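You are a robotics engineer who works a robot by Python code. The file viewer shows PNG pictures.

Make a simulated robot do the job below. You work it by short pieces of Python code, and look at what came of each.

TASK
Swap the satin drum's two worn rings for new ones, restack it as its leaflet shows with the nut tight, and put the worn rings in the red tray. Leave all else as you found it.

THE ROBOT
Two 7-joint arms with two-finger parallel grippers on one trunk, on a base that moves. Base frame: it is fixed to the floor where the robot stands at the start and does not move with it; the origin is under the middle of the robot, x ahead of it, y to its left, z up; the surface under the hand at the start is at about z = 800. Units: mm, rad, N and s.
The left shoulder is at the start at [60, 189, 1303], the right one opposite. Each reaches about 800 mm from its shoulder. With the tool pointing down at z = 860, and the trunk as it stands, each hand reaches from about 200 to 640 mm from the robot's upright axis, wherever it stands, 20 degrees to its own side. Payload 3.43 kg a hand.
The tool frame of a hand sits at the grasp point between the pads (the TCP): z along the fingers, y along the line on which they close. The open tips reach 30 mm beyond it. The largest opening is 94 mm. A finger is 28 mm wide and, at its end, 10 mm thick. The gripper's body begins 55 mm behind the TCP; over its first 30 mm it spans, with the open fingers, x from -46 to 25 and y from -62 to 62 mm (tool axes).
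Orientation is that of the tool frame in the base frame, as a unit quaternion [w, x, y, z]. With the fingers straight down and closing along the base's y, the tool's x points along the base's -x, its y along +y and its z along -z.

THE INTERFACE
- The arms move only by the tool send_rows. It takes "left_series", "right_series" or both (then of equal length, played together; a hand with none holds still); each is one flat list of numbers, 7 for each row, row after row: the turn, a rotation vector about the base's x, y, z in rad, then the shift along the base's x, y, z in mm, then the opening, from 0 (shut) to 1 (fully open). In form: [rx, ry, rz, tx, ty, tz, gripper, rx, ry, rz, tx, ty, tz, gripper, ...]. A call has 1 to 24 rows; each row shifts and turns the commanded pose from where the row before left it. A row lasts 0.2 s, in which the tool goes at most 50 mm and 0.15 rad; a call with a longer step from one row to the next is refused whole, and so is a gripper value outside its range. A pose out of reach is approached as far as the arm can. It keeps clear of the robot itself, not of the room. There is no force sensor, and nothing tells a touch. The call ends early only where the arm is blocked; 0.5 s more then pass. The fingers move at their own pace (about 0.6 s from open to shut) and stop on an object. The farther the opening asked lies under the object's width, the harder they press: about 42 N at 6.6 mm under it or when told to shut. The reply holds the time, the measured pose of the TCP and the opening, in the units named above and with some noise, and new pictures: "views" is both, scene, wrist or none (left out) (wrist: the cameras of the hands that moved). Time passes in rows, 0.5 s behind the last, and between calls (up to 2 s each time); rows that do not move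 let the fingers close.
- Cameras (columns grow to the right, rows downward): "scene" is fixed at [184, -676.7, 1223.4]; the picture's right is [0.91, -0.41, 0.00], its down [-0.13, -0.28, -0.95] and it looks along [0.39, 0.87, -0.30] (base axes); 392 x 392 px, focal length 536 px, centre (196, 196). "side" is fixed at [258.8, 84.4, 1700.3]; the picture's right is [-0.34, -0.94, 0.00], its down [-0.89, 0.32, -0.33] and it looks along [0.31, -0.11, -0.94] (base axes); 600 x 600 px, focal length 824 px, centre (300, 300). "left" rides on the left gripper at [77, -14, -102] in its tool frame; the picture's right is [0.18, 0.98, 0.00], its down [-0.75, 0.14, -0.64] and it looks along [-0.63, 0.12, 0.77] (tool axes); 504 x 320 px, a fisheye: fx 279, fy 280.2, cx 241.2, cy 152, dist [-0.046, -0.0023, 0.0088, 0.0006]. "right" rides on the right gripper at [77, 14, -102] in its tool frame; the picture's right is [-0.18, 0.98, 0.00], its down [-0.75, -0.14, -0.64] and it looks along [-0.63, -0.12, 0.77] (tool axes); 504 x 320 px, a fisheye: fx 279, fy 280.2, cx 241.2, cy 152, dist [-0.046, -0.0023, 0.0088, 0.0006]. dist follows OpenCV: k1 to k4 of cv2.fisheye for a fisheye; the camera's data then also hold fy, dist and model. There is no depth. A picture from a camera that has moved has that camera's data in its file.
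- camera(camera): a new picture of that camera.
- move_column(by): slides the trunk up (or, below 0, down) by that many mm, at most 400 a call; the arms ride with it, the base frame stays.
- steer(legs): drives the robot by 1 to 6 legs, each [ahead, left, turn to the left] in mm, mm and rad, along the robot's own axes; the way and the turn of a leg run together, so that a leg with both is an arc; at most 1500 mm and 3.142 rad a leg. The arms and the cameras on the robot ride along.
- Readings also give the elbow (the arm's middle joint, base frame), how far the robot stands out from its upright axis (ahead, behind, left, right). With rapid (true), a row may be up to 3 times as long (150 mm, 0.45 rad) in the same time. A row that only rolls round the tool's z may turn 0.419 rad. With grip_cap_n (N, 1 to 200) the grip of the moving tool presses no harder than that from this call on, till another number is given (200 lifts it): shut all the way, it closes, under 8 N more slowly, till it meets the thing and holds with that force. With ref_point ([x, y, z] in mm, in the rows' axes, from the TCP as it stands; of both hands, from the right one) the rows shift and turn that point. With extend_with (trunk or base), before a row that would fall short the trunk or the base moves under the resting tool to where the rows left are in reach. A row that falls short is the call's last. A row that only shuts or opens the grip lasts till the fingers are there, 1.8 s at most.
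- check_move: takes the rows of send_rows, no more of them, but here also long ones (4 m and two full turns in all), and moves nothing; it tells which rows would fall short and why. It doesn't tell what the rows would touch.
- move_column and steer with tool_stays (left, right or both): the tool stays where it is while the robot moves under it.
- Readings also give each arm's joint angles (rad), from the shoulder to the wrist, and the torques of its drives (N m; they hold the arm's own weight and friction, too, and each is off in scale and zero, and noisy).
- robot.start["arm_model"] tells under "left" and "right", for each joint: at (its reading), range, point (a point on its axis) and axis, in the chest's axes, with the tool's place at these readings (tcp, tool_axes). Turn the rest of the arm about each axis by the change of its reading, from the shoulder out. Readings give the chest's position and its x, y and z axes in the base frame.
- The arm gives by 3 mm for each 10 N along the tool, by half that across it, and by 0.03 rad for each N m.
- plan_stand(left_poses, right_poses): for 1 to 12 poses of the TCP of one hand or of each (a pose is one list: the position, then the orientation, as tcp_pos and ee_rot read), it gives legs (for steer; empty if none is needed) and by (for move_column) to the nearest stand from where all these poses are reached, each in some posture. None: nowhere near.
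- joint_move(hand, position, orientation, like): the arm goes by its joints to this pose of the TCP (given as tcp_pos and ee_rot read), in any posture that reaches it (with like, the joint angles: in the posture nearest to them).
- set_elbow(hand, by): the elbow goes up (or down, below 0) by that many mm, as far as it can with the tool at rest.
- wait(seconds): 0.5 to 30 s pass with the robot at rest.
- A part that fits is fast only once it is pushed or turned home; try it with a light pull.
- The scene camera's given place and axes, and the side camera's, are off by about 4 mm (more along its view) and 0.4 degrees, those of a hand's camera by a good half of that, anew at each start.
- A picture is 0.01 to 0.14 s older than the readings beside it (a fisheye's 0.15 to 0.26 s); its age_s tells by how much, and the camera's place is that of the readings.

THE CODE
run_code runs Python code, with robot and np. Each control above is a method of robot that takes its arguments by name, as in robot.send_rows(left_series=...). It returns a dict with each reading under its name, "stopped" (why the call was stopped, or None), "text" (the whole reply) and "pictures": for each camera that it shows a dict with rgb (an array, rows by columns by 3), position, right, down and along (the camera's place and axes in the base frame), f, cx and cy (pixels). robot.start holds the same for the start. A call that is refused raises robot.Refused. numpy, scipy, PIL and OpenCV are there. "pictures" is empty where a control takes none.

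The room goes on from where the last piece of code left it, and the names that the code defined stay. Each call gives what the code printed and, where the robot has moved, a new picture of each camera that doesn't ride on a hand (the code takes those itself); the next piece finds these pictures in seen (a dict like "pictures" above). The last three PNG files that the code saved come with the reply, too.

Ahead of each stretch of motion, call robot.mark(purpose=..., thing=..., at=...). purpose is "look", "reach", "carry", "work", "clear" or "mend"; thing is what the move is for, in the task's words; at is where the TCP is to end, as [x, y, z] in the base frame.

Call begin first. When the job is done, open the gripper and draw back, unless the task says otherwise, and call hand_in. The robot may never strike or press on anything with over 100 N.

Request:
begin()

```text
The code runs in /workdir/runs/start0.
time_s: 0.0
left_tcp_pos: [396.8, 118.4, 1049.8]
left_ee_rot: [0.0, 0.0, 1.0, 0.0]
left_opening: 93.9
left_joint angles: [-0.209, 0.51, 0.459, 1.868, 0.0, 0.305, 0.209]
left_joint torques: [-0.67, -10.56, -8.04, -1.62, 0.08, 0.01, 0.08]
left_elbow: [283.1, 140.3, 1500.8]
right_tcp_pos: [370.1, -184.4, 1098.5]
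right_ee_rot: [-0.001, 0.0, 1.0, 0.0]
right_opening: 94.0
right_joint angles: [-0.016, 0.391, 0.305, 2.119, 0.0, 0.326, 0.016]
right_joint torques: [0.04, -9.67, -4.93, -1.36, -0.08, -0.02, -0.07]
right_elbow: [247.5, -187.9, 1547.1]
trunk travel left (down, up): [-875.0, 115.0]
robot x, y, heading: [-3.1, 1.7, 0.001]
stands out: [444.0, 230.0, 266.0, 256.0]
chest position: [1.7, -1.5, 1302.5]
chest axes: [[1.0, 0.0, -0.0016], [0.0, 1.0, 0.0002], [0.0016, -0.0002, 1.0]]
at 0 s; pictures: scene, side
```

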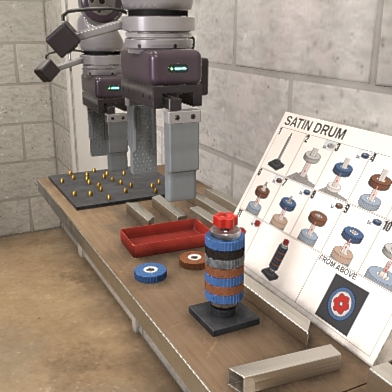

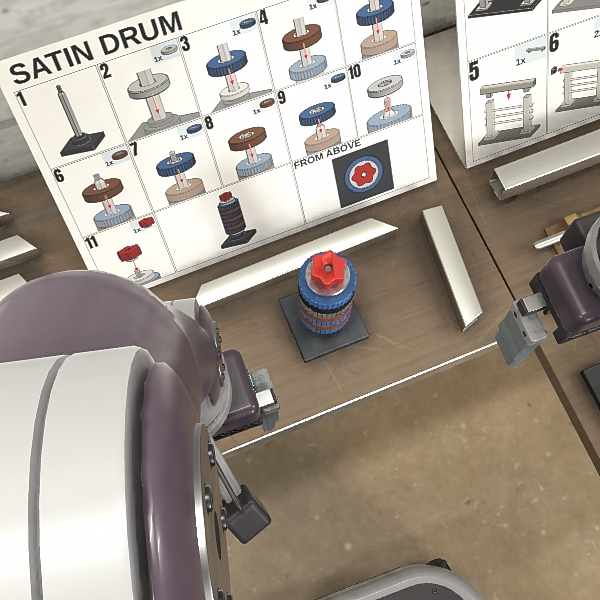

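```python
from PIL import Image
import cv2, json
print(robot.start.keys())
for k,v in robot.start.items():
    if k not in('pictures','text'): print(k,v)
def save(p,name,scale=1,crop=None):
    im=Image.fromarray(np.asarray(p['rgb']).astype(np.uint8))
    if crop: im=im.crop(crop)
    if scale!=1: im=im.resize((int(im.width*scale),int(im.height*scale)),Image.LANCZOS)
    im.save(name)
P0=robot.start['pictures']
for k,p in P0.items(): print(k,{a:b for a,b in p.items() if a!='rgb'})
L0=robot.camera(camera='left'); R0=robot.camera(camera='right')
print(L0['text'])
save(L0['pictures']['left'],'l.png',2); save(R0['pictures']['right'],'r.png',2)
save(P0['scene'],'s.png',3)
print({a:b for a,b in L0['pictures']['left'].items() if a!='rgb'})
```

```text
dict_keys(['stopped', 'text', 'time_s', 'left_tcp_pos', 'left_ee_rot', 'left_opening', 'left_joint angles', 'left_joint torques', 'left_elbow', 'right_tcp_pos', 'right_ee_rot', 'right_opening', 'right_joint angles', 'right_joint torques', 'right_elbow', 'trunk travel left (down, up)', 'robot x, y, heading', 'stands out', 'chest position', 'chest axes', 'pictures', 'arm_model'])
stopped None
time_s 0.0
left_tcp_pos [396.8, 118.4, 1049.8]
left_ee_rot [0.0, 0.0, 1.0, 0.0]
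left_opening 93.9
left_joint angles [-0.209, 0.51, 0.459, 1.868, 0.0, 0.305, 0.209]
left_joint torques [-0.67, -10.56, -8.04, -1.62, 0.08, 0.01, 0.08]
left_elbow [283.1, 140.3, 1500.8]
right_tcp_pos [370.1, -184.4, 1098.5]
right_ee_rot [-0.001, 0.0, 1.0, 0.0]
right_opening 94.0
right_joint angles [-0.016, 0.391, 0.305, 2.119, 0.0, 0.326, 0.016]
right_joint torques [0.04, -9.67, -4.93, -1.36, -0.08, -0.02, -0.07]
right_elbow [247.5, -187.9, 1547.1]
trunk travel left (down, up) [-875.0, 115.0]
robot x, y, heading [-3.1, 1.7, 0.001]
stands out [444.0, 230.0, 266.0, 256.0]
chest position [1.7, -1.5, 1302.5]
chest axes [[1.0, 0.0, -0.0016], [0.0, 1.0, 0.0002], [0.0016, -0.0002, 1.0]]
arm_model {'left': {'at': [-0.20961, 0.50946, 0.45867, 1.86663, -0.00052, 0.30596, 0.21014], 'range': [[-2.25147, 2.25147], [-0.31416, 2.70526], [-0.45379, 1.65806], [0.03491, 2.56563], [-2.86234, 2.86234], [-2.00713, 0.95993], [-3.00197, 3.00197]], 'point': [[58.1, 189.1, -99.5], [57.9, 189.1, 0.5], [133.4, 173.0, 139.2], [280.5, 141.7, 200.8], [338.5, 129.4, 128.9], [393.1, 117.8, -46.4], [393.2, 117.8, -116.4]], 'axis': [[-0.0016, 0.0002, 1.0], [0.2082, 0.9781, 0.0001], [0.2082, 0.9781, 0.0001], [0.2082, 0.9781, 0.0001], [-0.2968, 0.063, 0.9529], [0.2087, 0.978, 0.0003], [-0.0023, 0.0002, 1.0]], 'slides': [False, False, False, False, False, False, False], 'tcp': [393.5, 117.8, -251.4], 'tool_axes': [[-1.0, 0.0001, -0.0023], [0.0001, 1.0, -0.0002], [0.0023, -0.0002, -1.0]]}, 'right': {'at': [-0.01553, 0.39026, 0.30613, 2.11796, 0.0, 0.32655, 0.01536], 'range': [[-2.25147, 2.25147], [-0.31416, 2.70526], [-0.45379, 1.65806], [0.03491, 2.56563], [-2.86234, 2.86234], [-2.00713, 0.95993], [-3.00197, 3.00197]], 'point': [[58.1, -188.6, -99.5], [57.9, -188.5, 0.5], [118.1, -187.6, 147.5], [246.3, -185.6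, 247.2], [307.1, -184.6, 176.5], [366.5, -183.8, 2.4], [366.6, -183.8, -67.6]], 'axis': [[0.0016, -0.0002, -1.0], [-0.0155, 0.9999, -0.0002], [-0.0155, 0.9999, -0.0002], [-0.0155, 0.9999, -0.0002], [0.3228, 0.0048, -0.9465], [-0.0155, 0.9999, -0.0003], [0.0021, -0.0002, -1.0]], 'slides': [False, False, False, False, False, False, False], 'tcp': [366.9, -183.8, -202.6], 'tool_axes': [[-1.0, -0.0001, -0.0021], [-0.0001, 1.0, -0.0002], [0.0021, -0.0002, -1.0]]}}
scene {'position': array([ 184. , -676.7, 1223.4]), 'right': array([ 0.9104, -0.4137,  0.    ]), 'down': array([-0.1251, -0.2754, -0.9531]), 'along': array([ 0.3943,  0.8678, -0.3025]), 'f': 535.9, 'cx': 196.0, 'cy': 196.0, 'age_s': 0.045}
right {'position': array([ 294.8, -171.2, 1199.5]), 'right': array([0.1828, 0.9831, 0.0014]), 'down': array([ 0.7539, -0.1411,  0.6416]), 'along': array([ 0.631 , -0.1162, -0.767 ]), 'f': 279.0, 'cx': 241.2, 'cy': 152.0, 'fy': 280.2, 'dist': array([-0.046 , -0.0023,  0.0088,  0.0006]), 'model': 'fisheye', 'age_s': 0.173}
left {'position': array([ 320.9,  102.1, 1151.2]), 'right': array([-1.824e-01,  9.832e-01,  1.000e-04]), 'down': array([0.7546, 0.1399, 0.6411]), 'along': array([ 0.6303,  0.117 , -0.7675]), 'f': 279.0, 'cx': 241.2, 'cy': 152.0, 'fy': 280.2, 'dist': array([-0.046 , -0.0023,  0.0088,  0.0006]), 'model': 'fisheye', 'age_s': 0.185}
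side {'position': array([ 258.8,   84.4, 1700.3]), 'right': array([-0.3387, -0.9409,  0.    ]), 'down': array([-0.8875,  0.3195, -0.3321]), 'along': array([ 0.3125, -0.1125, -0.9432]), 'f': 824.2, 'cx': 300.0, 'cy': 300.0, 'age_s': 0.029}
taken
{'position': array([ 320.9,  102.1, 1151.2]), 'right': array([-1.824e-01,  9.832e-01,  1.000e-04]), 'down': array([0.7546, 0.1399, 0.6411]), 'along': array([ 0.6303,  0.117 , -0.7675]), 'f': 279.0, 'cx': 241.2, 'cy': 152.0, 'fy': 280.2, 'dist': array([-0.046 , -0.0023,  0.0088,  0.0006]), 'model': 'fisheye', 'age_s': 0.185}
at 0 s; pictures: l.png, r.png, s.png
```

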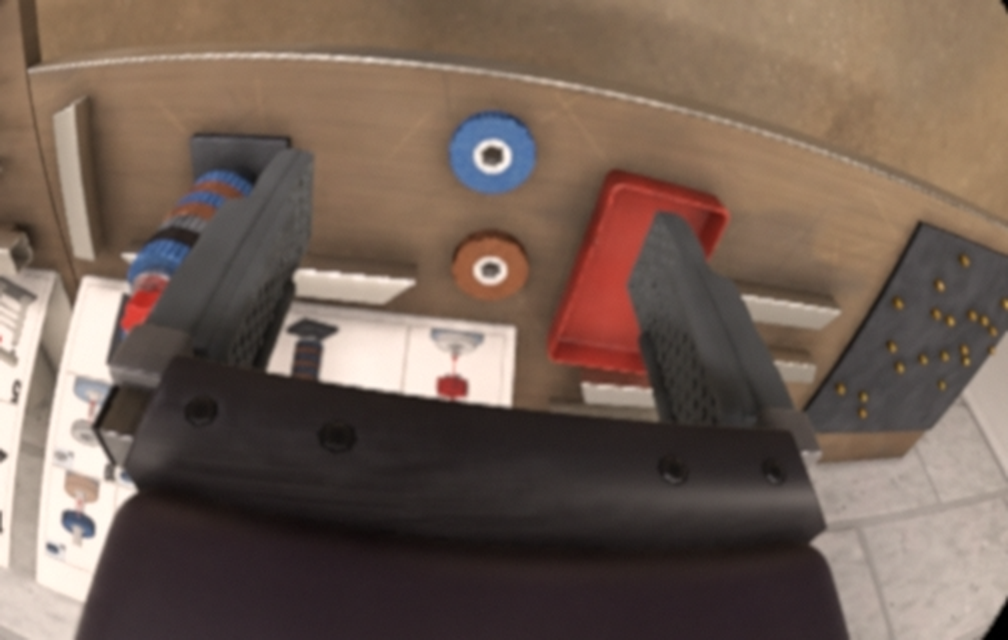

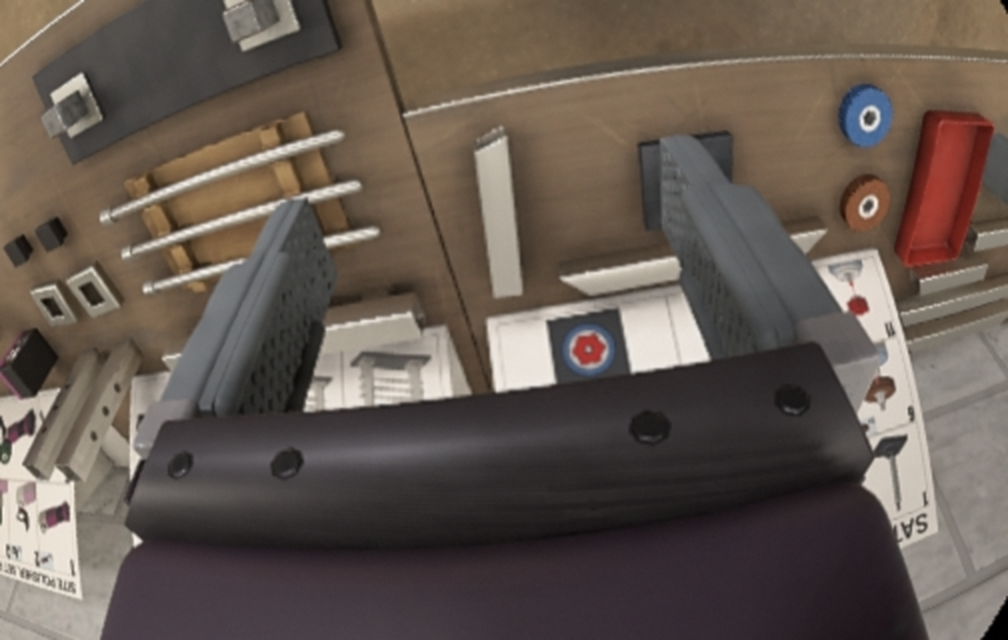

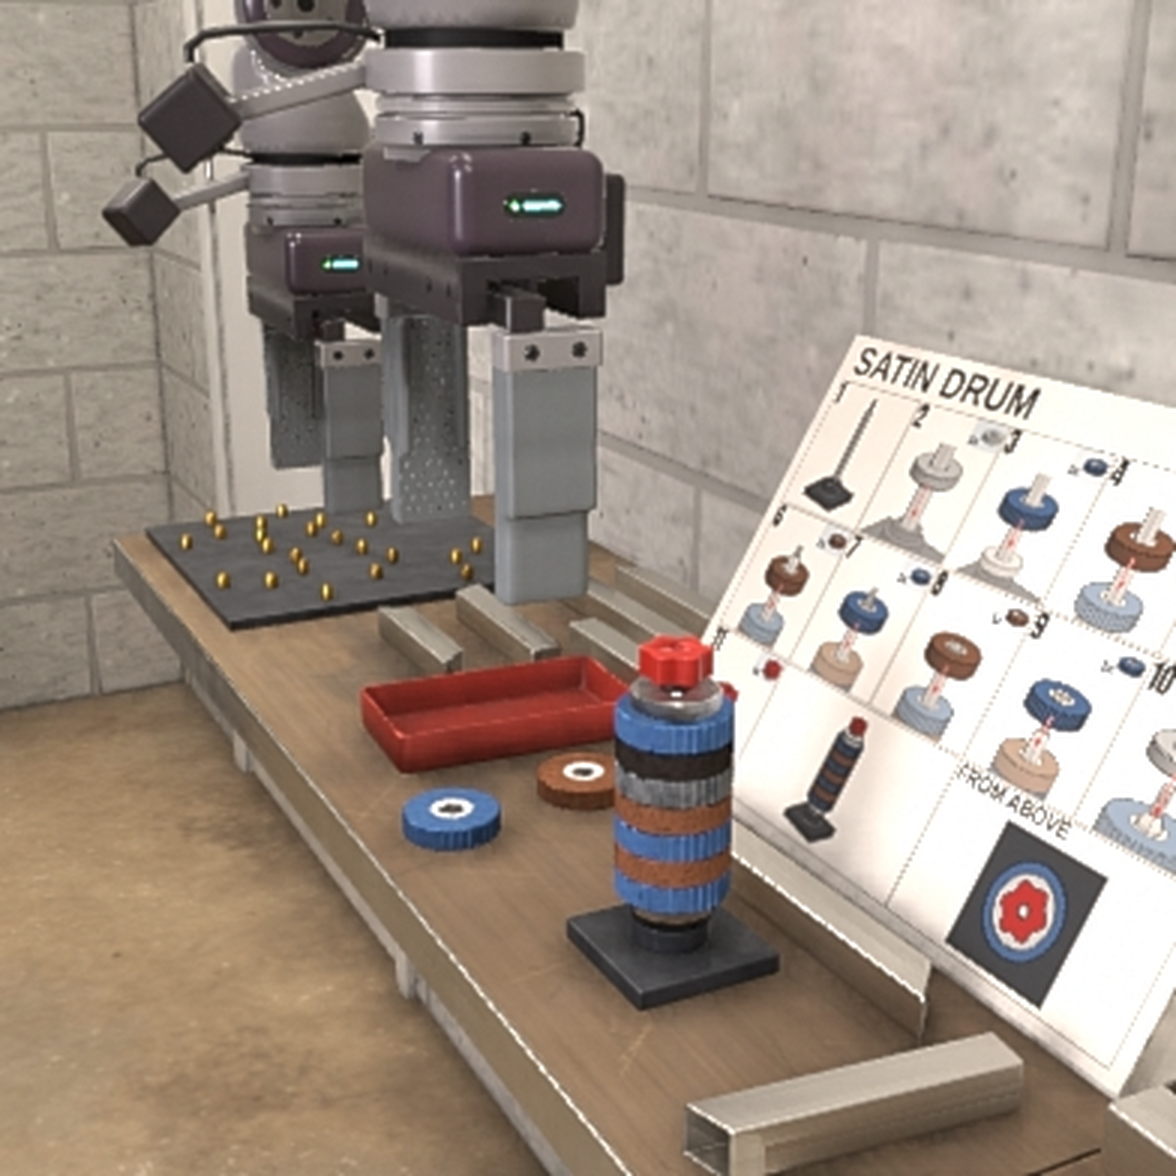

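```python
save(P0['side'],'a.png',3,(0,0,450,300)); save(P0['side'],'b.png',7,(260,220,400,380)); save(P0['scene'],'c.png',8,(170,200,280,345))
```

```text
at 0 s; pictures: a.png, b.png, c.png
```

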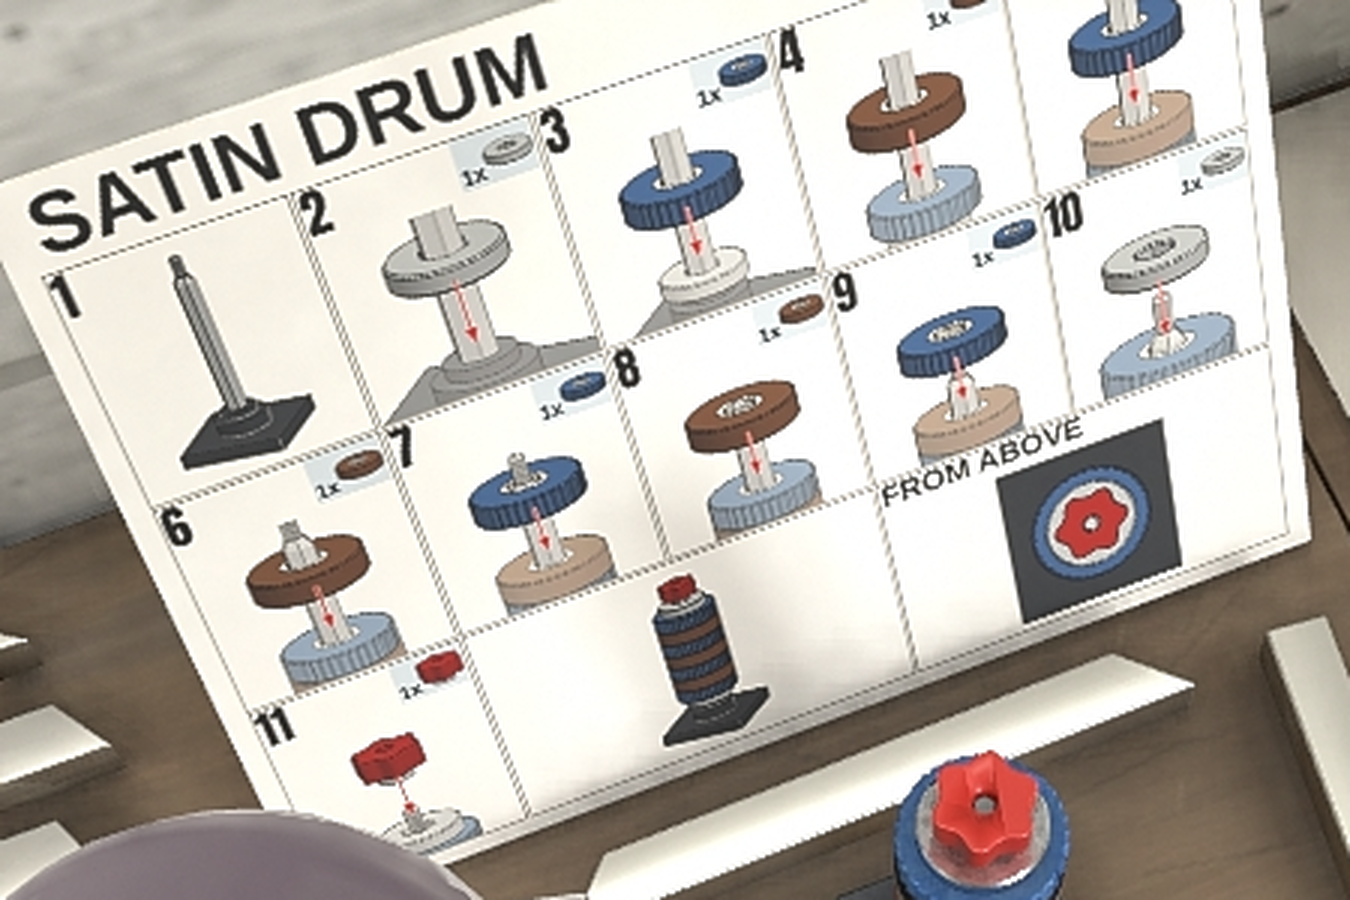

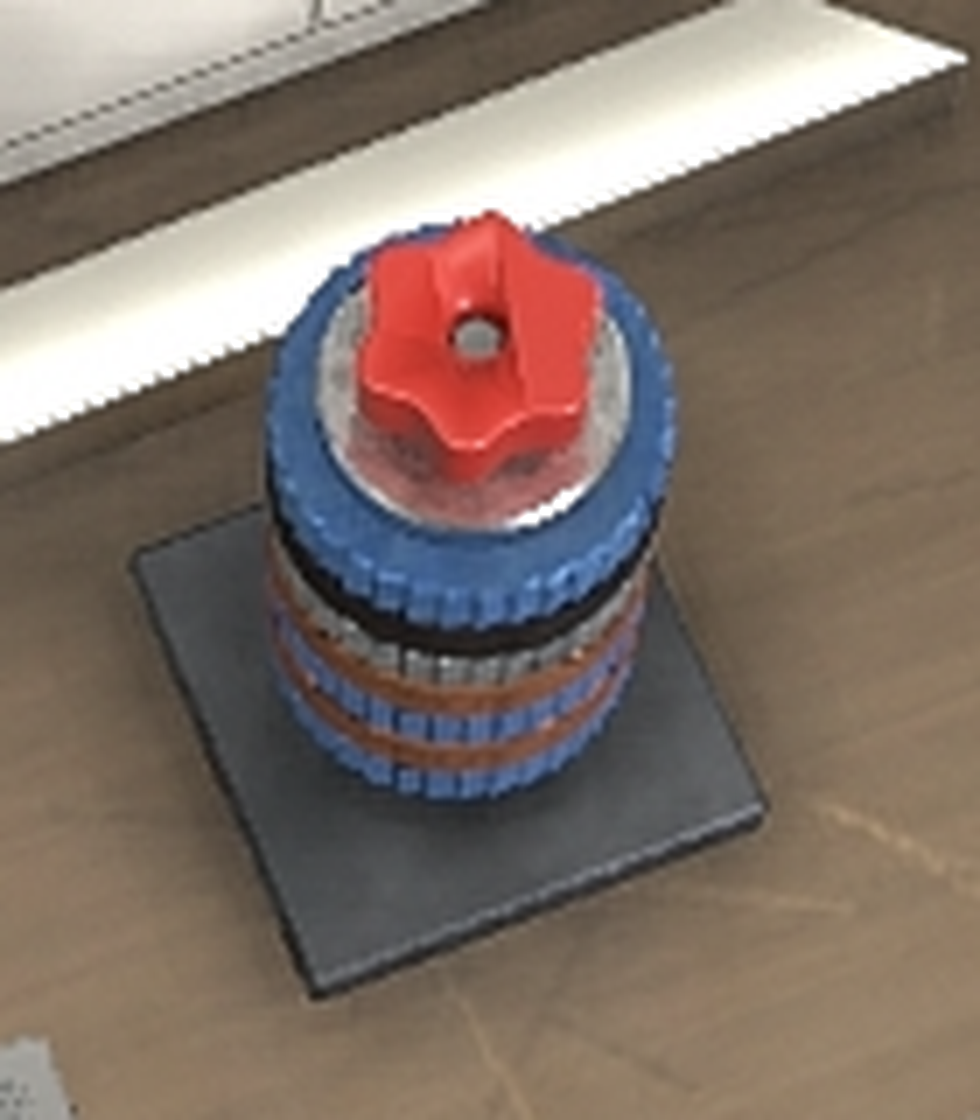

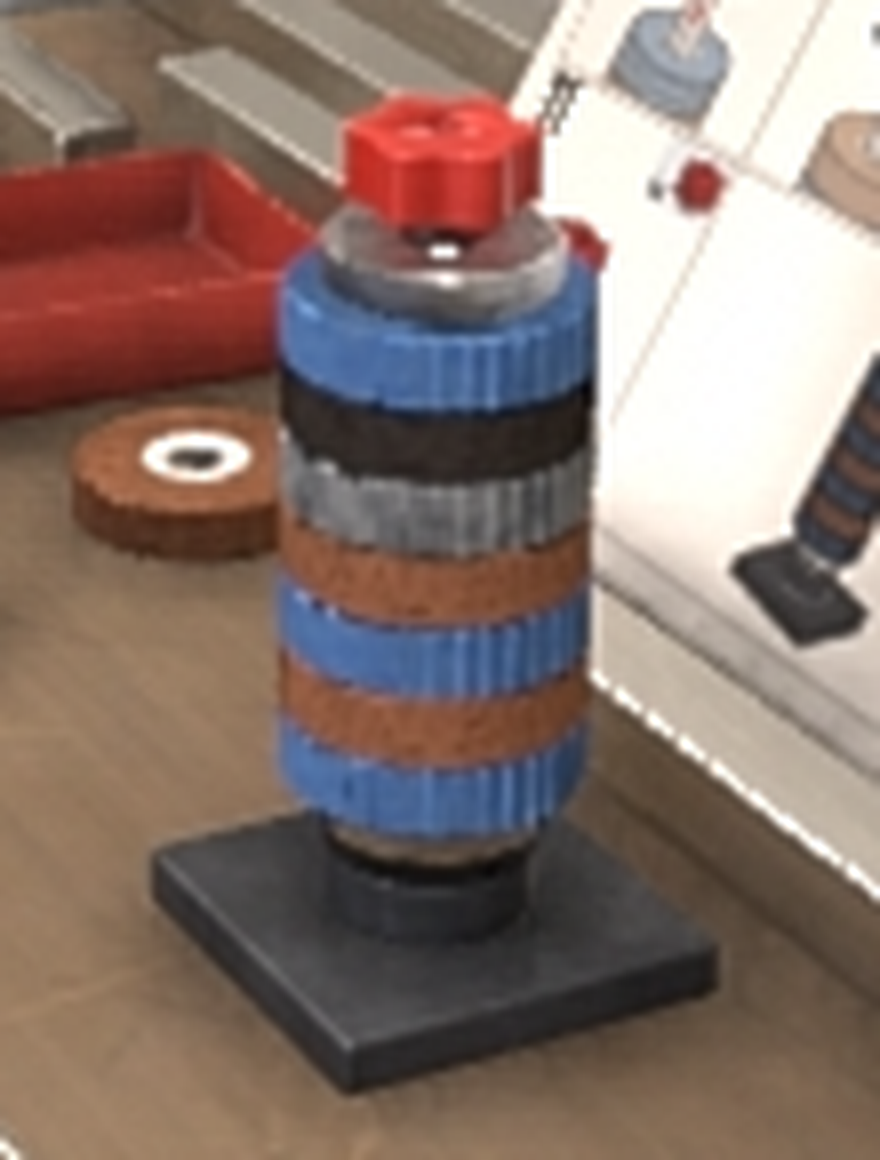

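```python
from scipy.spatial.transform import Rotation as Rot
from scipy.optimize import least_squares
def ray(p,u,v):
    f=p['f']; fy=p.get('fy',f)
    x=(u-p['cx'])/f; y=(v-p['cy'])/fy
    if p.get('model')=='fisheye':
        td=np.hypot(x,y); k=p['dist']; t=td
        for _ in range(20):
            t=td/(1+k[0]*t**2+k[1]*t**4+k[2]*t**6+k[3]*t**8)
        s=np.sin(t)/max(td,1e-9)
        d=np.array([x*s,y*s,np.cos(t)])
    else:
        d=np.array([x,y,1.]); d/=np.linalg.norm(d)
    D=d[0]*np.array(p['right'])+d[1]*np.array(p['down'])+d[2]*np.array(p['along'])
    return np.array(p['position'],float),D/np.linalg.norm(D)
def proj(p,X):
    X=np.atleast_2d(np.array(X,float))-p['position']
    x=X@p['right']; y=X@p['down']; z=X@p['along']
    f=p['f']; fy=p.get('fy',f)
    if p.get('model')=='fisheye':
        r=np.hypot(x,y); t=np.arctan2(r,z); k=p['dist']
        td=t*(1+k[0]*t**2+k[1]*t**4+k[2]*t**6+k[3]*t**8)
        s=td/np.maximum(r,1e-9)
        return np.c_[p['cx']+f*x*s,p['cy']+fy*y*s]
    return np.c_[p['cx']+f*x/z,p['cy']+fy*y/z]
def onz(p,u,v,z):
    o,d=ray(p,u,v); return o+d*(z-o[2])/d[2]
def tri(obs):
    A=np.zeros((3,3));b=np.zeros(3);rs=[]
    for p,u,v in obs:
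        o,d=ray(p,u,v); M=np.eye(3)-np.outer(d,d); A+=M;b+=M@o; rs.append((o,M))
    X=np.linalg.solve(A,b)
    return X.round(1),[round(float(np.linalg.norm(M@(X-o))),1) for o,M in rs]
SC=P0['scene'];SD=P0['side'];l0=L0['pictures']['left'];r0=R0['pictures']['right']
sc=lambda x,y:(SC,170+x/8,200+y/8)
sd=lambda x,y:(SD,260+x/7,220+y/7)
print('nut top',tri([sc(443,128),sd(478,335)]))
print('base corner near-right top',tri([sc(350,1050),sd(765,803)]))
print('base corner near-left top',tri([sc(152,858),sd(315,978)]))
print('blue',tri([(SC,452/3,808/3),(l0,492/2,156/2),(r0,870/2,118/2)]))
print('brown',tri([(SC,583/3,771/3),(l0,491/2,270/2),(r0,869/2,206/2)]))
for n,(x,y) in dict(a=(350,1050),b=(152,858),c=(716,945)).items(): print(n,onz(*sc(x,y),812))
for n,(x,y) in dict(a=(765,803),b=(315,978),c=(133,555)).items(): print(n,onz(*sd(x,y),812))
save(l0,'a.png',7,(200,40,340,170)); save(l0,'b.png',7,(40,50,170,180)); save(r0,'c.png',7,(380,20,504,140))
```

```text
nut top (array([521.8, -39. , 965.7]), [2.0, 2.0])
base corner near-right top (array([485.4, -80.3, 810.9]), [2.6, 2.6])
base corner near-left top (array([482. ,  -2.2, 810.2]), [3.3, 3.3])
blue (array([467.5, 136.7, 817.3]), [1.6, 2.9, 1.4])
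brown (array([558.9, 153.5, 817.3]), [1.6, 2.3, 1.0])
a [481.64046294 -82.30600075 812.        ]
b [477.06716064  -5.74976778 812.        ]
c [558.95966931 -78.22669317 812.        ]
a [487.69616045 -80.91860757 812.        ]
b [484.85113282  -2.89972029 812.        ]
c [5.62055018e+02 7.39912415e-01 8.12000000e+02]
at 0 s; pictures: a.png, b.png, c.png
```

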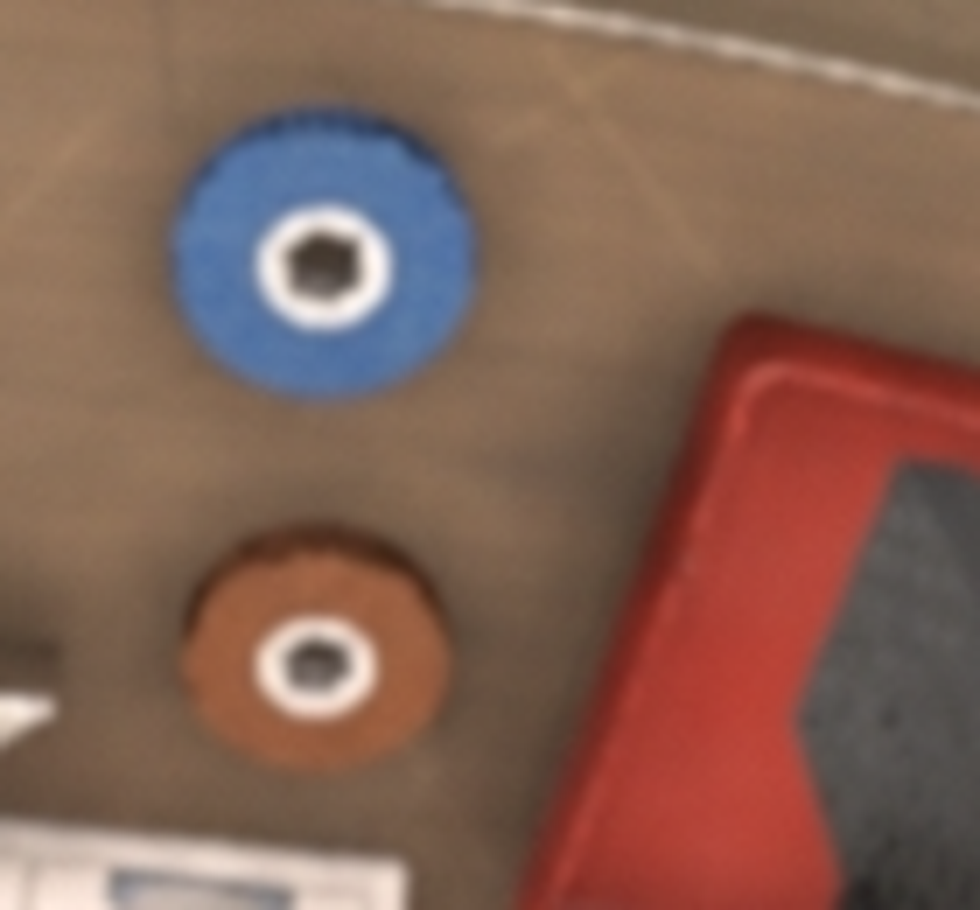

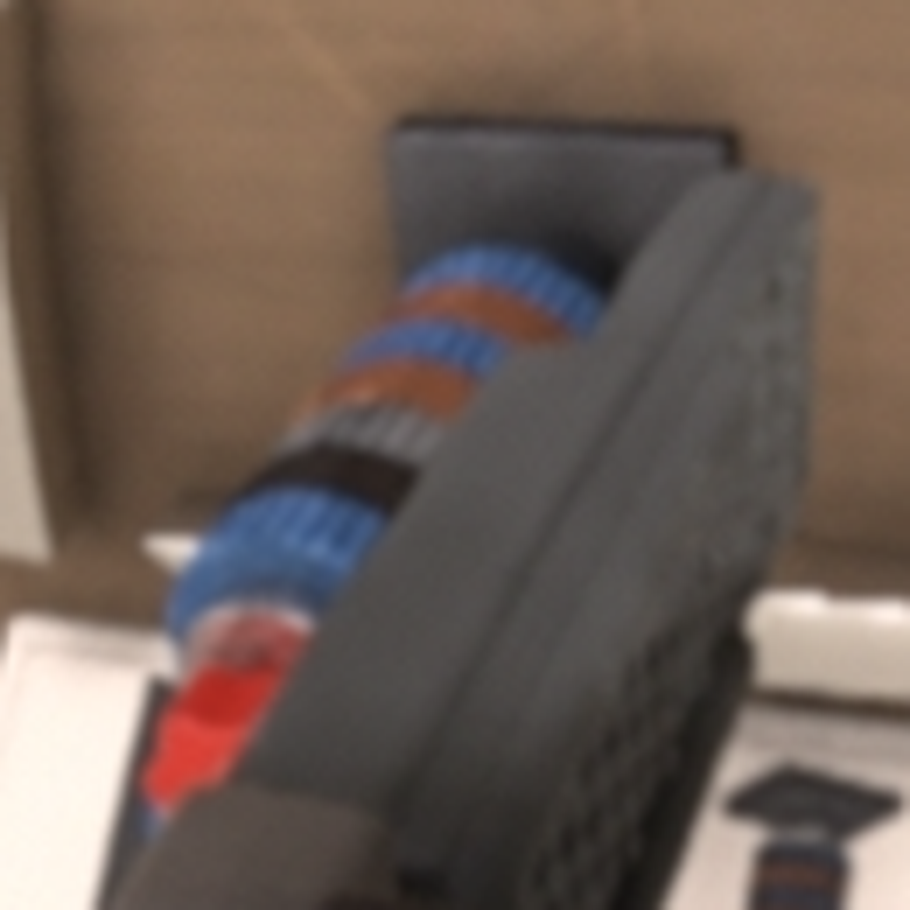

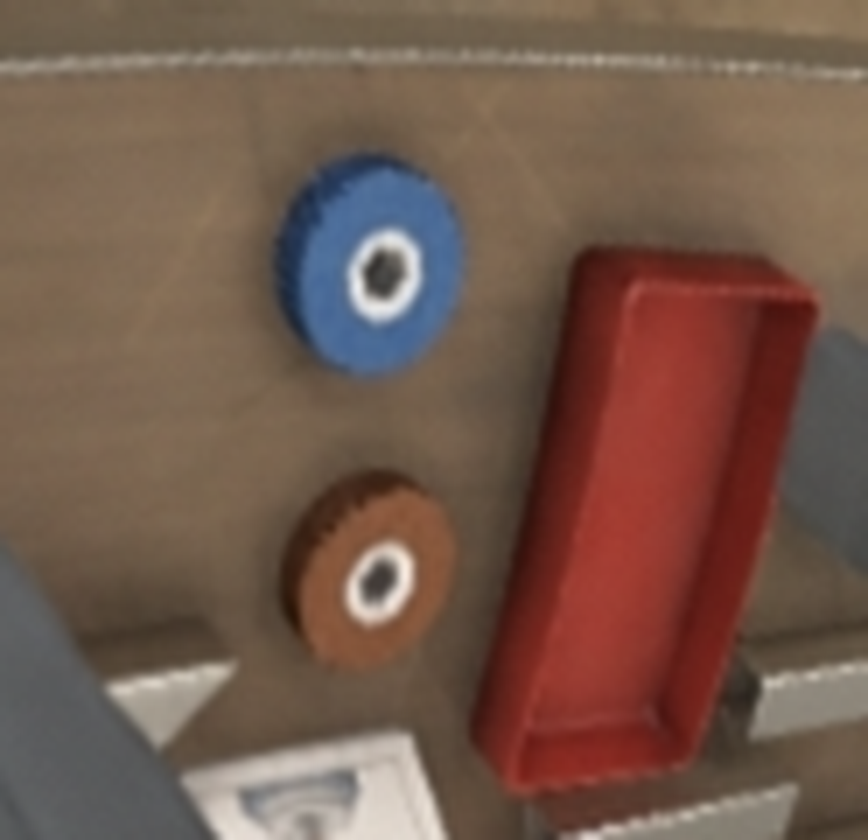

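```python
def ortho(p,z,xr,yr,s):
    # top view: up = +x, left = +y
    xs=np.arange(xr[1],xr[0],-1/s); ys=np.arange(yr[1],yr[0],-1/s)
    Y,X=np.meshgrid(ys,xs)
    uv=proj(p,np.c_[X.ravel(),Y.ravel(),np.full(X.size,z)]).astype(np.float32)
    return cv2.remap(np.asarray(p['rgb']).astype(np.uint8),uv[:,0].reshape(X.shape),uv[:,1].reshape(X.shape),cv2.INTER_CUBIC)
def grid(im,xr,yr,s,step=50):
    im=im.copy()
    for x in np.arange(np.ceil(xr[0]/step)*step,xr[1],step):
        r=int((xr[1]-x)*s); cv2.line(im,(0,r),(im.shape[1],r),(255,255,0),1); cv2.putText(im,str(int(x)),(2,r-2),0,0.4,(255,255,0))
    for y in np.arange(np.ceil(yr[0]/step)*step,yr[1],step):
        c=int((yr[1]-y)*s); cv2.line(im,(c,0),(c,im.shape[0]),(255,255,0),1); cv2.putText(im,str(int(y)),(c+2,12),0,0.4,(255,255,0))
    return im
xr=(380,720);yr=(-300,400)
Image.fromarray(np.vstack([grid(ortho(p,802,xr,yr,1.6),xr,yr,1.6) for p in(l0,SD)])).save('a.png')
Image.fromarray(np.vstack([grid(ortho(p,802,xr,yr,1.6),xr,yr,1.6) for p in(r0,SC)])).save('b.png')
# heights from the scene camera
C=np.array([522,-39.])
dirn=C-SC['position'][:2]; D=np.linalg.norm(dirn); 
def h(x,y,r):
    o,d=ray(*sc(x,y)); t=(D-r)/np.linalg.norm(d[:2]); return o[2]+t*d[2]
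o,d1=ray(*sc(279,330));o,d2=ray(*sc(598,330))
def wid(x1,x2,y):
    o,d1=ray(*sc(x1,y));o,d2=ray(*sc(x2,y)); a=np.arctan2(d1[1],d1[0])-np.arctan2(d2[1],d2[0]); return D*a
print('ring',wid(279,598,330),'flange',wid(320,570,255),'nut',wid(344,542,160))
for n,y in dict(top=338,b1=412,b2=484,b3=556,b4=627,b5=697,b6=767,b7=836).items(): print(n,h(440,y,27))
print('flange top/bot',h(443,293,21),h(443,322,21),'nut top/bot',h(443,160,15),h(443,230,15))
```

```text
ring 57.667258608321276 flange 44.9399447886787 nut 35.346659980008404
top 935.5579274324759
b1 921.5564377967781
b2 907.7808574311721
b3 893.8523329965678
b4 879.9649958650606
b5 866.12278168533
b6 852.1286952260089
b7 838.1834477161095
flange top/bot 941.5951025783445 936.1173585772187 nut top/bot 964.2122544678277 951.1009494953826
at 0 s; pictures: a.png, b.png
```

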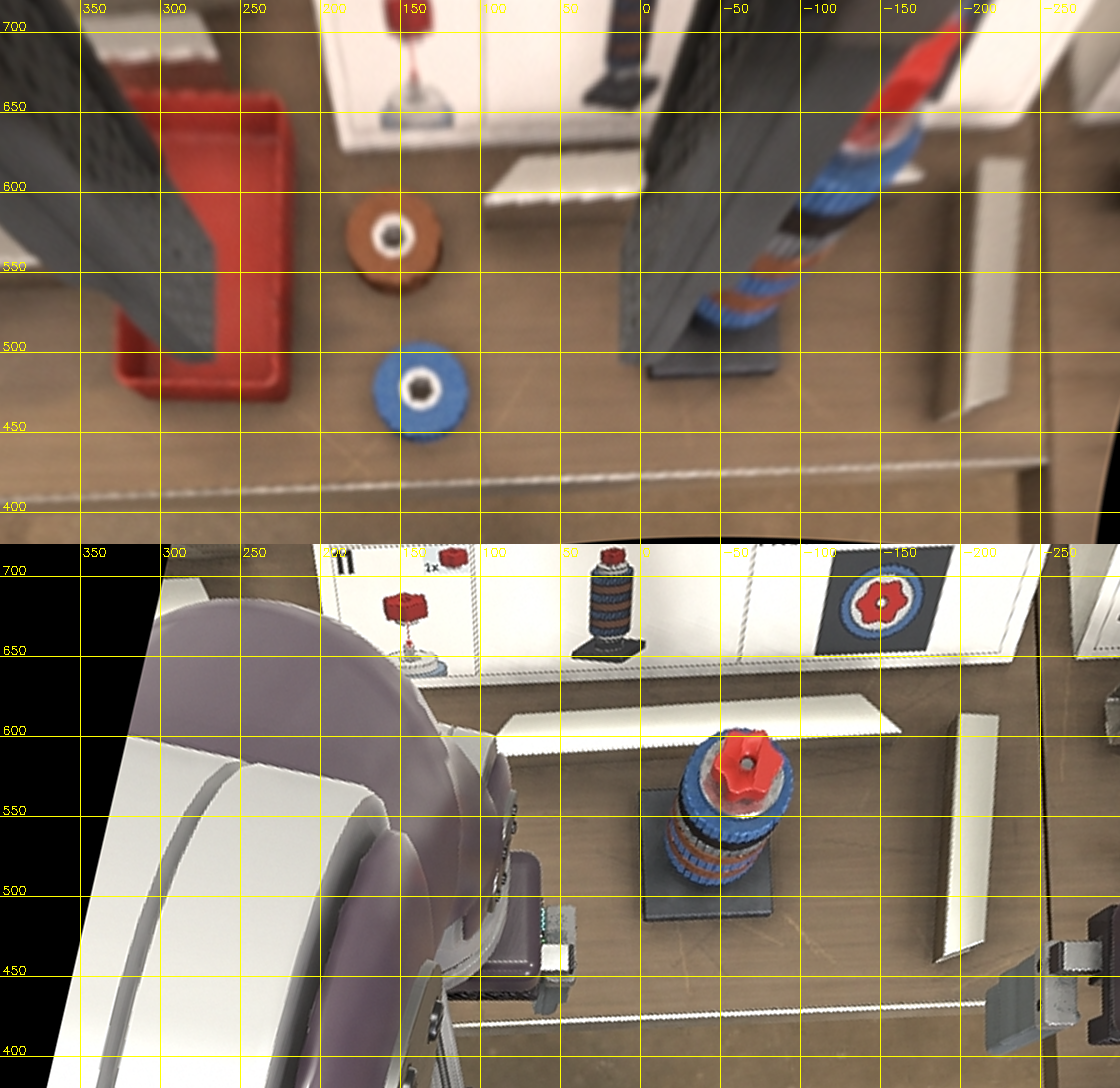

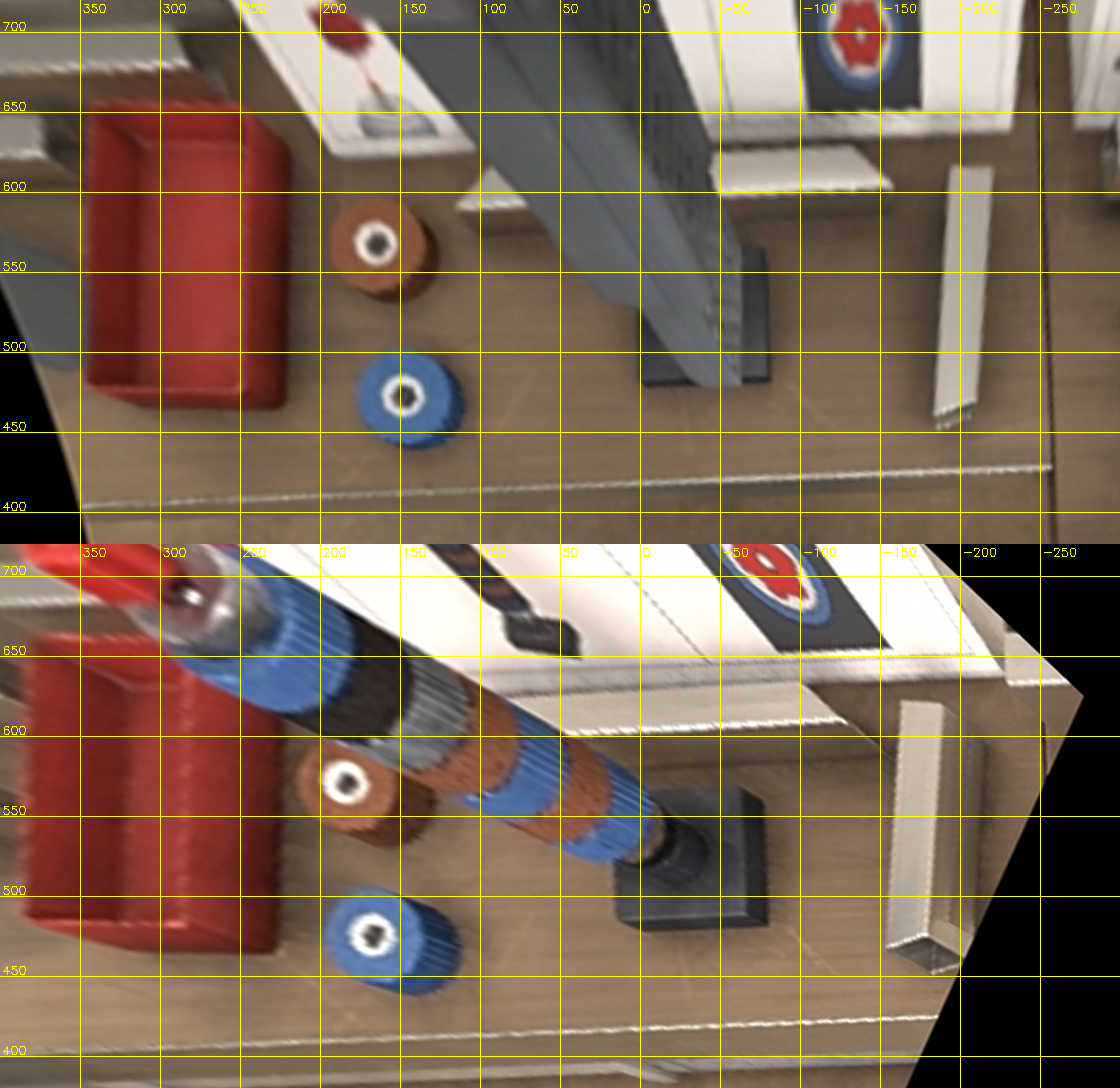

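```python
for i in range(5):
    r=robot.camera(camera='left'); p=r['pictures']['left']
    print({k:v for k,v in r.items() if k not in('pictures',)},p['position'],p['along'])
xr=(495,550);yr=(-68,-12)
Image.fromarray(grid(ortho(SD,965,xr,yr,14),xr,yr,14,10)).save('a.png')
help(robot.send_rows)
print([a for a in dir(robot) if not a.startswith('_')])
```

```text
{'stopped': None, 'text': 'taken', 'taken': ''} [ 320.9  102.1 1151.2] [ 0.6303  0.117  -0.7675]
{'stopped': None, 'text': 'taken', 'taken': ''} [ 320.9  102.1 1151.2] [ 0.6303  0.117  -0.7675]
{'stopped': None, 'text': 'taken', 'taken': ''} [ 320.9  102.1 1151.2] [ 0.6303  0.117  -0.7675]
{'stopped': None, 'text': 'taken', 'taken': ''} [ 320.9  102.1 1151.2] [ 0.6303  0.117  -0.7675]
{'stopped': None, 'text': 'taken', 'taken': ''} [ 320.9  102.1 1151.2] [ 0.6303  0.117  -0.7675]
Help on function call in module __main__:

call(**given)

['Refused', 'start']
at 0 s; pictures: a.png
```

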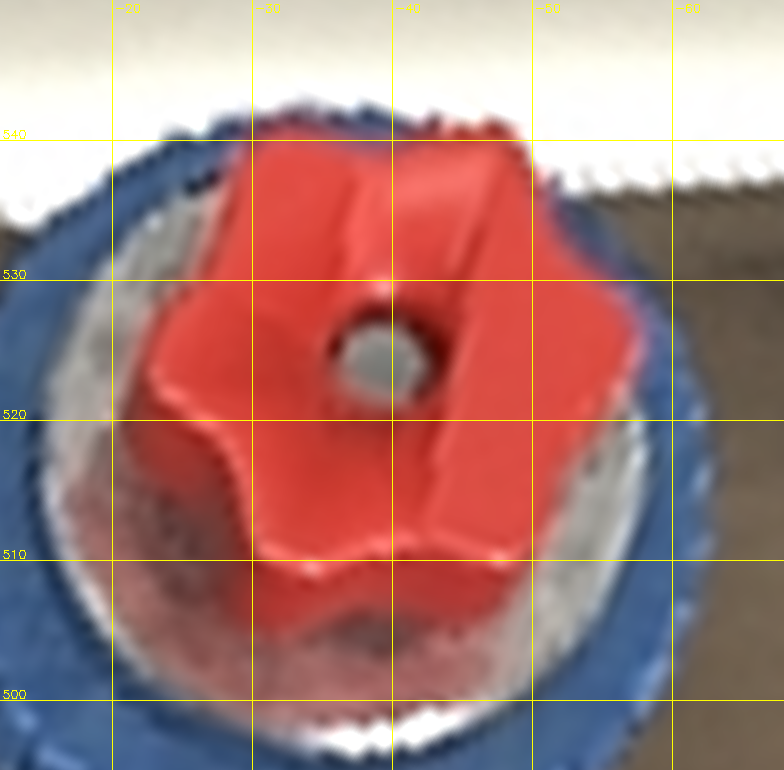

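```python
R_DOWN=Rot.from_quat([0,1,0,0])
def Ryaw(deg): return Rot.from_euler('z',deg,degrees=True)*R_DOWN
def q2R(q): return Rot.from_quat([q[1],q[2],q[3],q[0]])
def R2q(R): x,y,z,w=R.as_quat(); return [w,x,y,z]
cmd={'left':dict(p=np.array(robot.start['left_tcp_pos'],float),yaw=0.,g=1.),'right':dict(p=np.array(robot.start['right_tcp_pos'],float),yaw=0.,g=1.)}
LOG=[]
def yaw_of(r,hand='left'):
    M=q2R(r[hand+'_ee_rot']).as_matrix(); return np.degrees(np.arctan2(M[1,1],M[0,1]))-90
def show(r,hand='left'):
    M=q2R(r[hand+'_ee_rot']).as_matrix(); c=cmd[hand]
    y=yaw_of(r,hand); y=c['yaw']+((y-c['yaw']+180)%360-180)
    print('t',r['time_s'],hand,'tcp',r[hand+'_tcp_pos'],'err',(np.array(r[hand+'_tcp_pos'])-c['p']).round(1),'yaw %.1f (cmd %.1f)'%(y,c['yaw']),'tilt',np.degrees(M[:2,2]).round(2),'open',r[hand+'_opening'],'stopped',r['stopped'])
    print('   q',r[hand+'_joint angles'],'tau',r[hand+'_joint torques'])
def plan(hand,wps,v=40,w=8.3,blend=0):
    """wps: list of (pos,yaw,g[,v]); gives absolute samples, one a row"""
    c=cmd[hand]; cur=np.r_[c['p'],c['yaw'],c['g']]; out=[]
    for wp in wps:
        pos,yaw,g=wp[:3]; vv=wp[3] if len(wp)>3 else v
        t=np.r_[cur[:3] if pos is None else pos, cur[3] if yaw is None else yaw, cur[4] if g is None else g]
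        d=np.linalg.norm(t[:3]-cur[:3]); a=abs(t[3]-cur[3])
        n=int(max(1,np.ceil(d/vv-1e-9),np.ceil(a/w-1e-9)))
        out+=[cur+(t-cur)*(i+1)/n for i in range(n)]; cur=t
    S=np.array(out)
    for _ in range(blend):
        E=np.vstack([np.r_[c['p'],c['yaw'],c['g']],S]); T=S.copy()
        T[:-1,:4]=(0.25*E[:-2]+0.5*E[1:-1]+0.25*E[2:])[:,:4]; S=T
    return S
def rows_of(hand,S):
    c=cmd[hand]; cur=np.r_[c['p'],c['yaw'],c['g']]; rows=[]
    for s in S:
        rows.append([0,0,float(np.radians(s[3]-cur[3])),*map(float,s[:3]-cur[:3]),float(np.clip(s[4],0,1))]); cur=s
    return rows
def play(hand,S,views='none',quiet=False,**kw):
    n=len(S); k=int(np.ceil(n/24)); r=None
    for ch in np.array_split(np.arange(n),k):
        rows=rows_of(hand,S[ch]); last=ch[-1]==n-1
        a={hand+'_series':[x for row in rows for x in row]}
        if last and views!='none': a['views']=views
        r=robot.send_rows(**a,**kw); LOG.append(r)
        s=S[ch[-1]]; cmd[hand].update(p=s[:3].copy(),yaw=float(s[3]),g=float(s[4]))
        if r['stopped']:
            print('STOPPED',r['text']); show(r,hand); raise RuntimeError('stopped')
    if not quiet: show(r,hand)
    return r
def go(hand,wps,views='none',v=40,w=8.3,blend=0,quiet=False,**kw): return play(hand,plan(hand,wps,v,w,blend),views,quiet,**kw)
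def chk(hand,wps):
    S=plan(hand,wps,v=1e4,w=90); rows=rows_of(hand,S)
    print(robot.check_move(**{hand+'_series':[x for row in rows for x in row]})['text'])
chk('left',[([523,-39.5,1030],-146.3,0.7),([523,-39.5,982],None,None),(None,93.7,None),(None,140,None),(None,153.7,None)])
```

```text
left hand would fall short: row 8 (row 8: joint 7 at its end (1 is at the shoulder); short by 1.0 mm and 0.122 rad; no clear posture reaches the last pose from here; it does with the base 100.0 mm ahead and 0.0 to the left; it does with the tool turned by [0.227, -0.122, 0.0] rad about the base axes; with extend_with the robot looks for a place from which the rows are in reach)
at 0 s; pictures: scene, side
```

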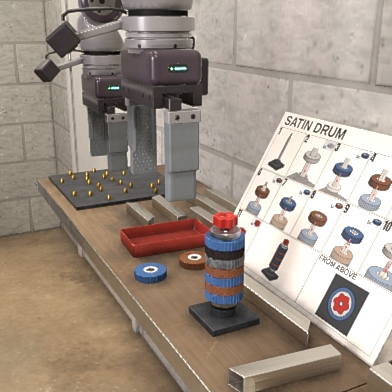

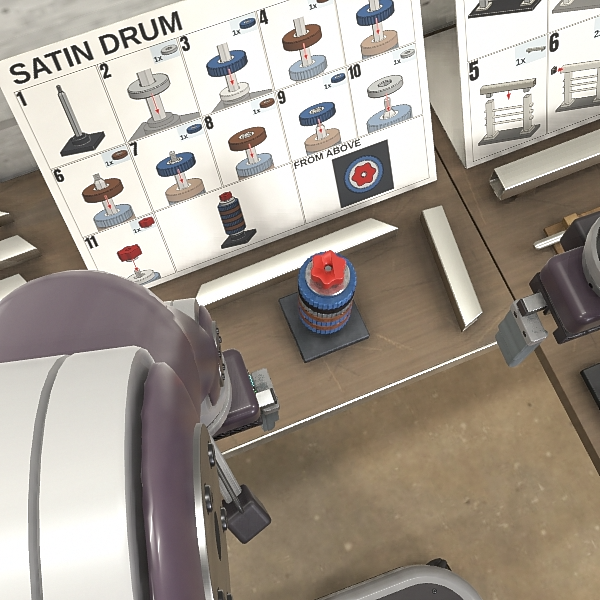

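```python
robot.mark(purpose='reach',thing='nut of the satin drum',at=[523,-39.5,982])
ra=go('left',[([490,2,1035],-80,0.85)],views='wrist')
rb=go('left',[([523,-39.5,1015],-146.3,0.7)],views='wrist')
pa=ra['pictures']['left']; pb=rb['pictures']['left']
pa2=pa
pb=robot.camera(camera='left')['pictures']['left']
save(pa,'a.png',2);save(pb,'b.png',2)
for r,p in((ra,pa),(rb,pb)):
    R=q2R(r['left_ee_rot']); print(R.inv().apply(p['position']-np.array(r['left_tcp_pos'])),R.inv().apply(p['along']),R.inv().apply(p['right']))
```

```text
t 3.6 left tcp [489.8, 0.4, 1034.7] err [-0.2 -1.6 -0.3] yaw -79.9 (cmd -80.0) tilt [-0.1   0.23] open 80.1 stopped None
   q [-0.414, 0.866, 0.278, 1.37, -0.003, 0.628, -0.977] tau [-0.04, -14.33, -9.73, -3.46, 0.06, -0.05, 0.01]
t 5.9 left tcp [520.8, -40.0, 1014.5] err [-2.2 -0.5 -0.5] yaw -146.5 (cmd -146.3) tilt [-0.29  0.15] open 66.1 stopped None
   q [-0.461, 1.079, 0.19, 1.108, 0.0, 0.768, -2.094] tau [-0.41, -15.77, -10.24, -4.04, -0.02, -0.02, 0.05]
[  77.46461761  -14.97840409 -101.74856476] [-0.63274528  0.11883121  0.76523239] [ 1.84460038e-01  9.82822776e-01 -2.13373075e-04]
[  77.30764413  -13.23891853 -102.0427322 ] [-0.63079998  0.11905347  0.76680866] [1.85766958e-01 9.82634970e-01 2.08555474e-04]
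at 6 s; pictures: scene, side, a.png, b.png
```

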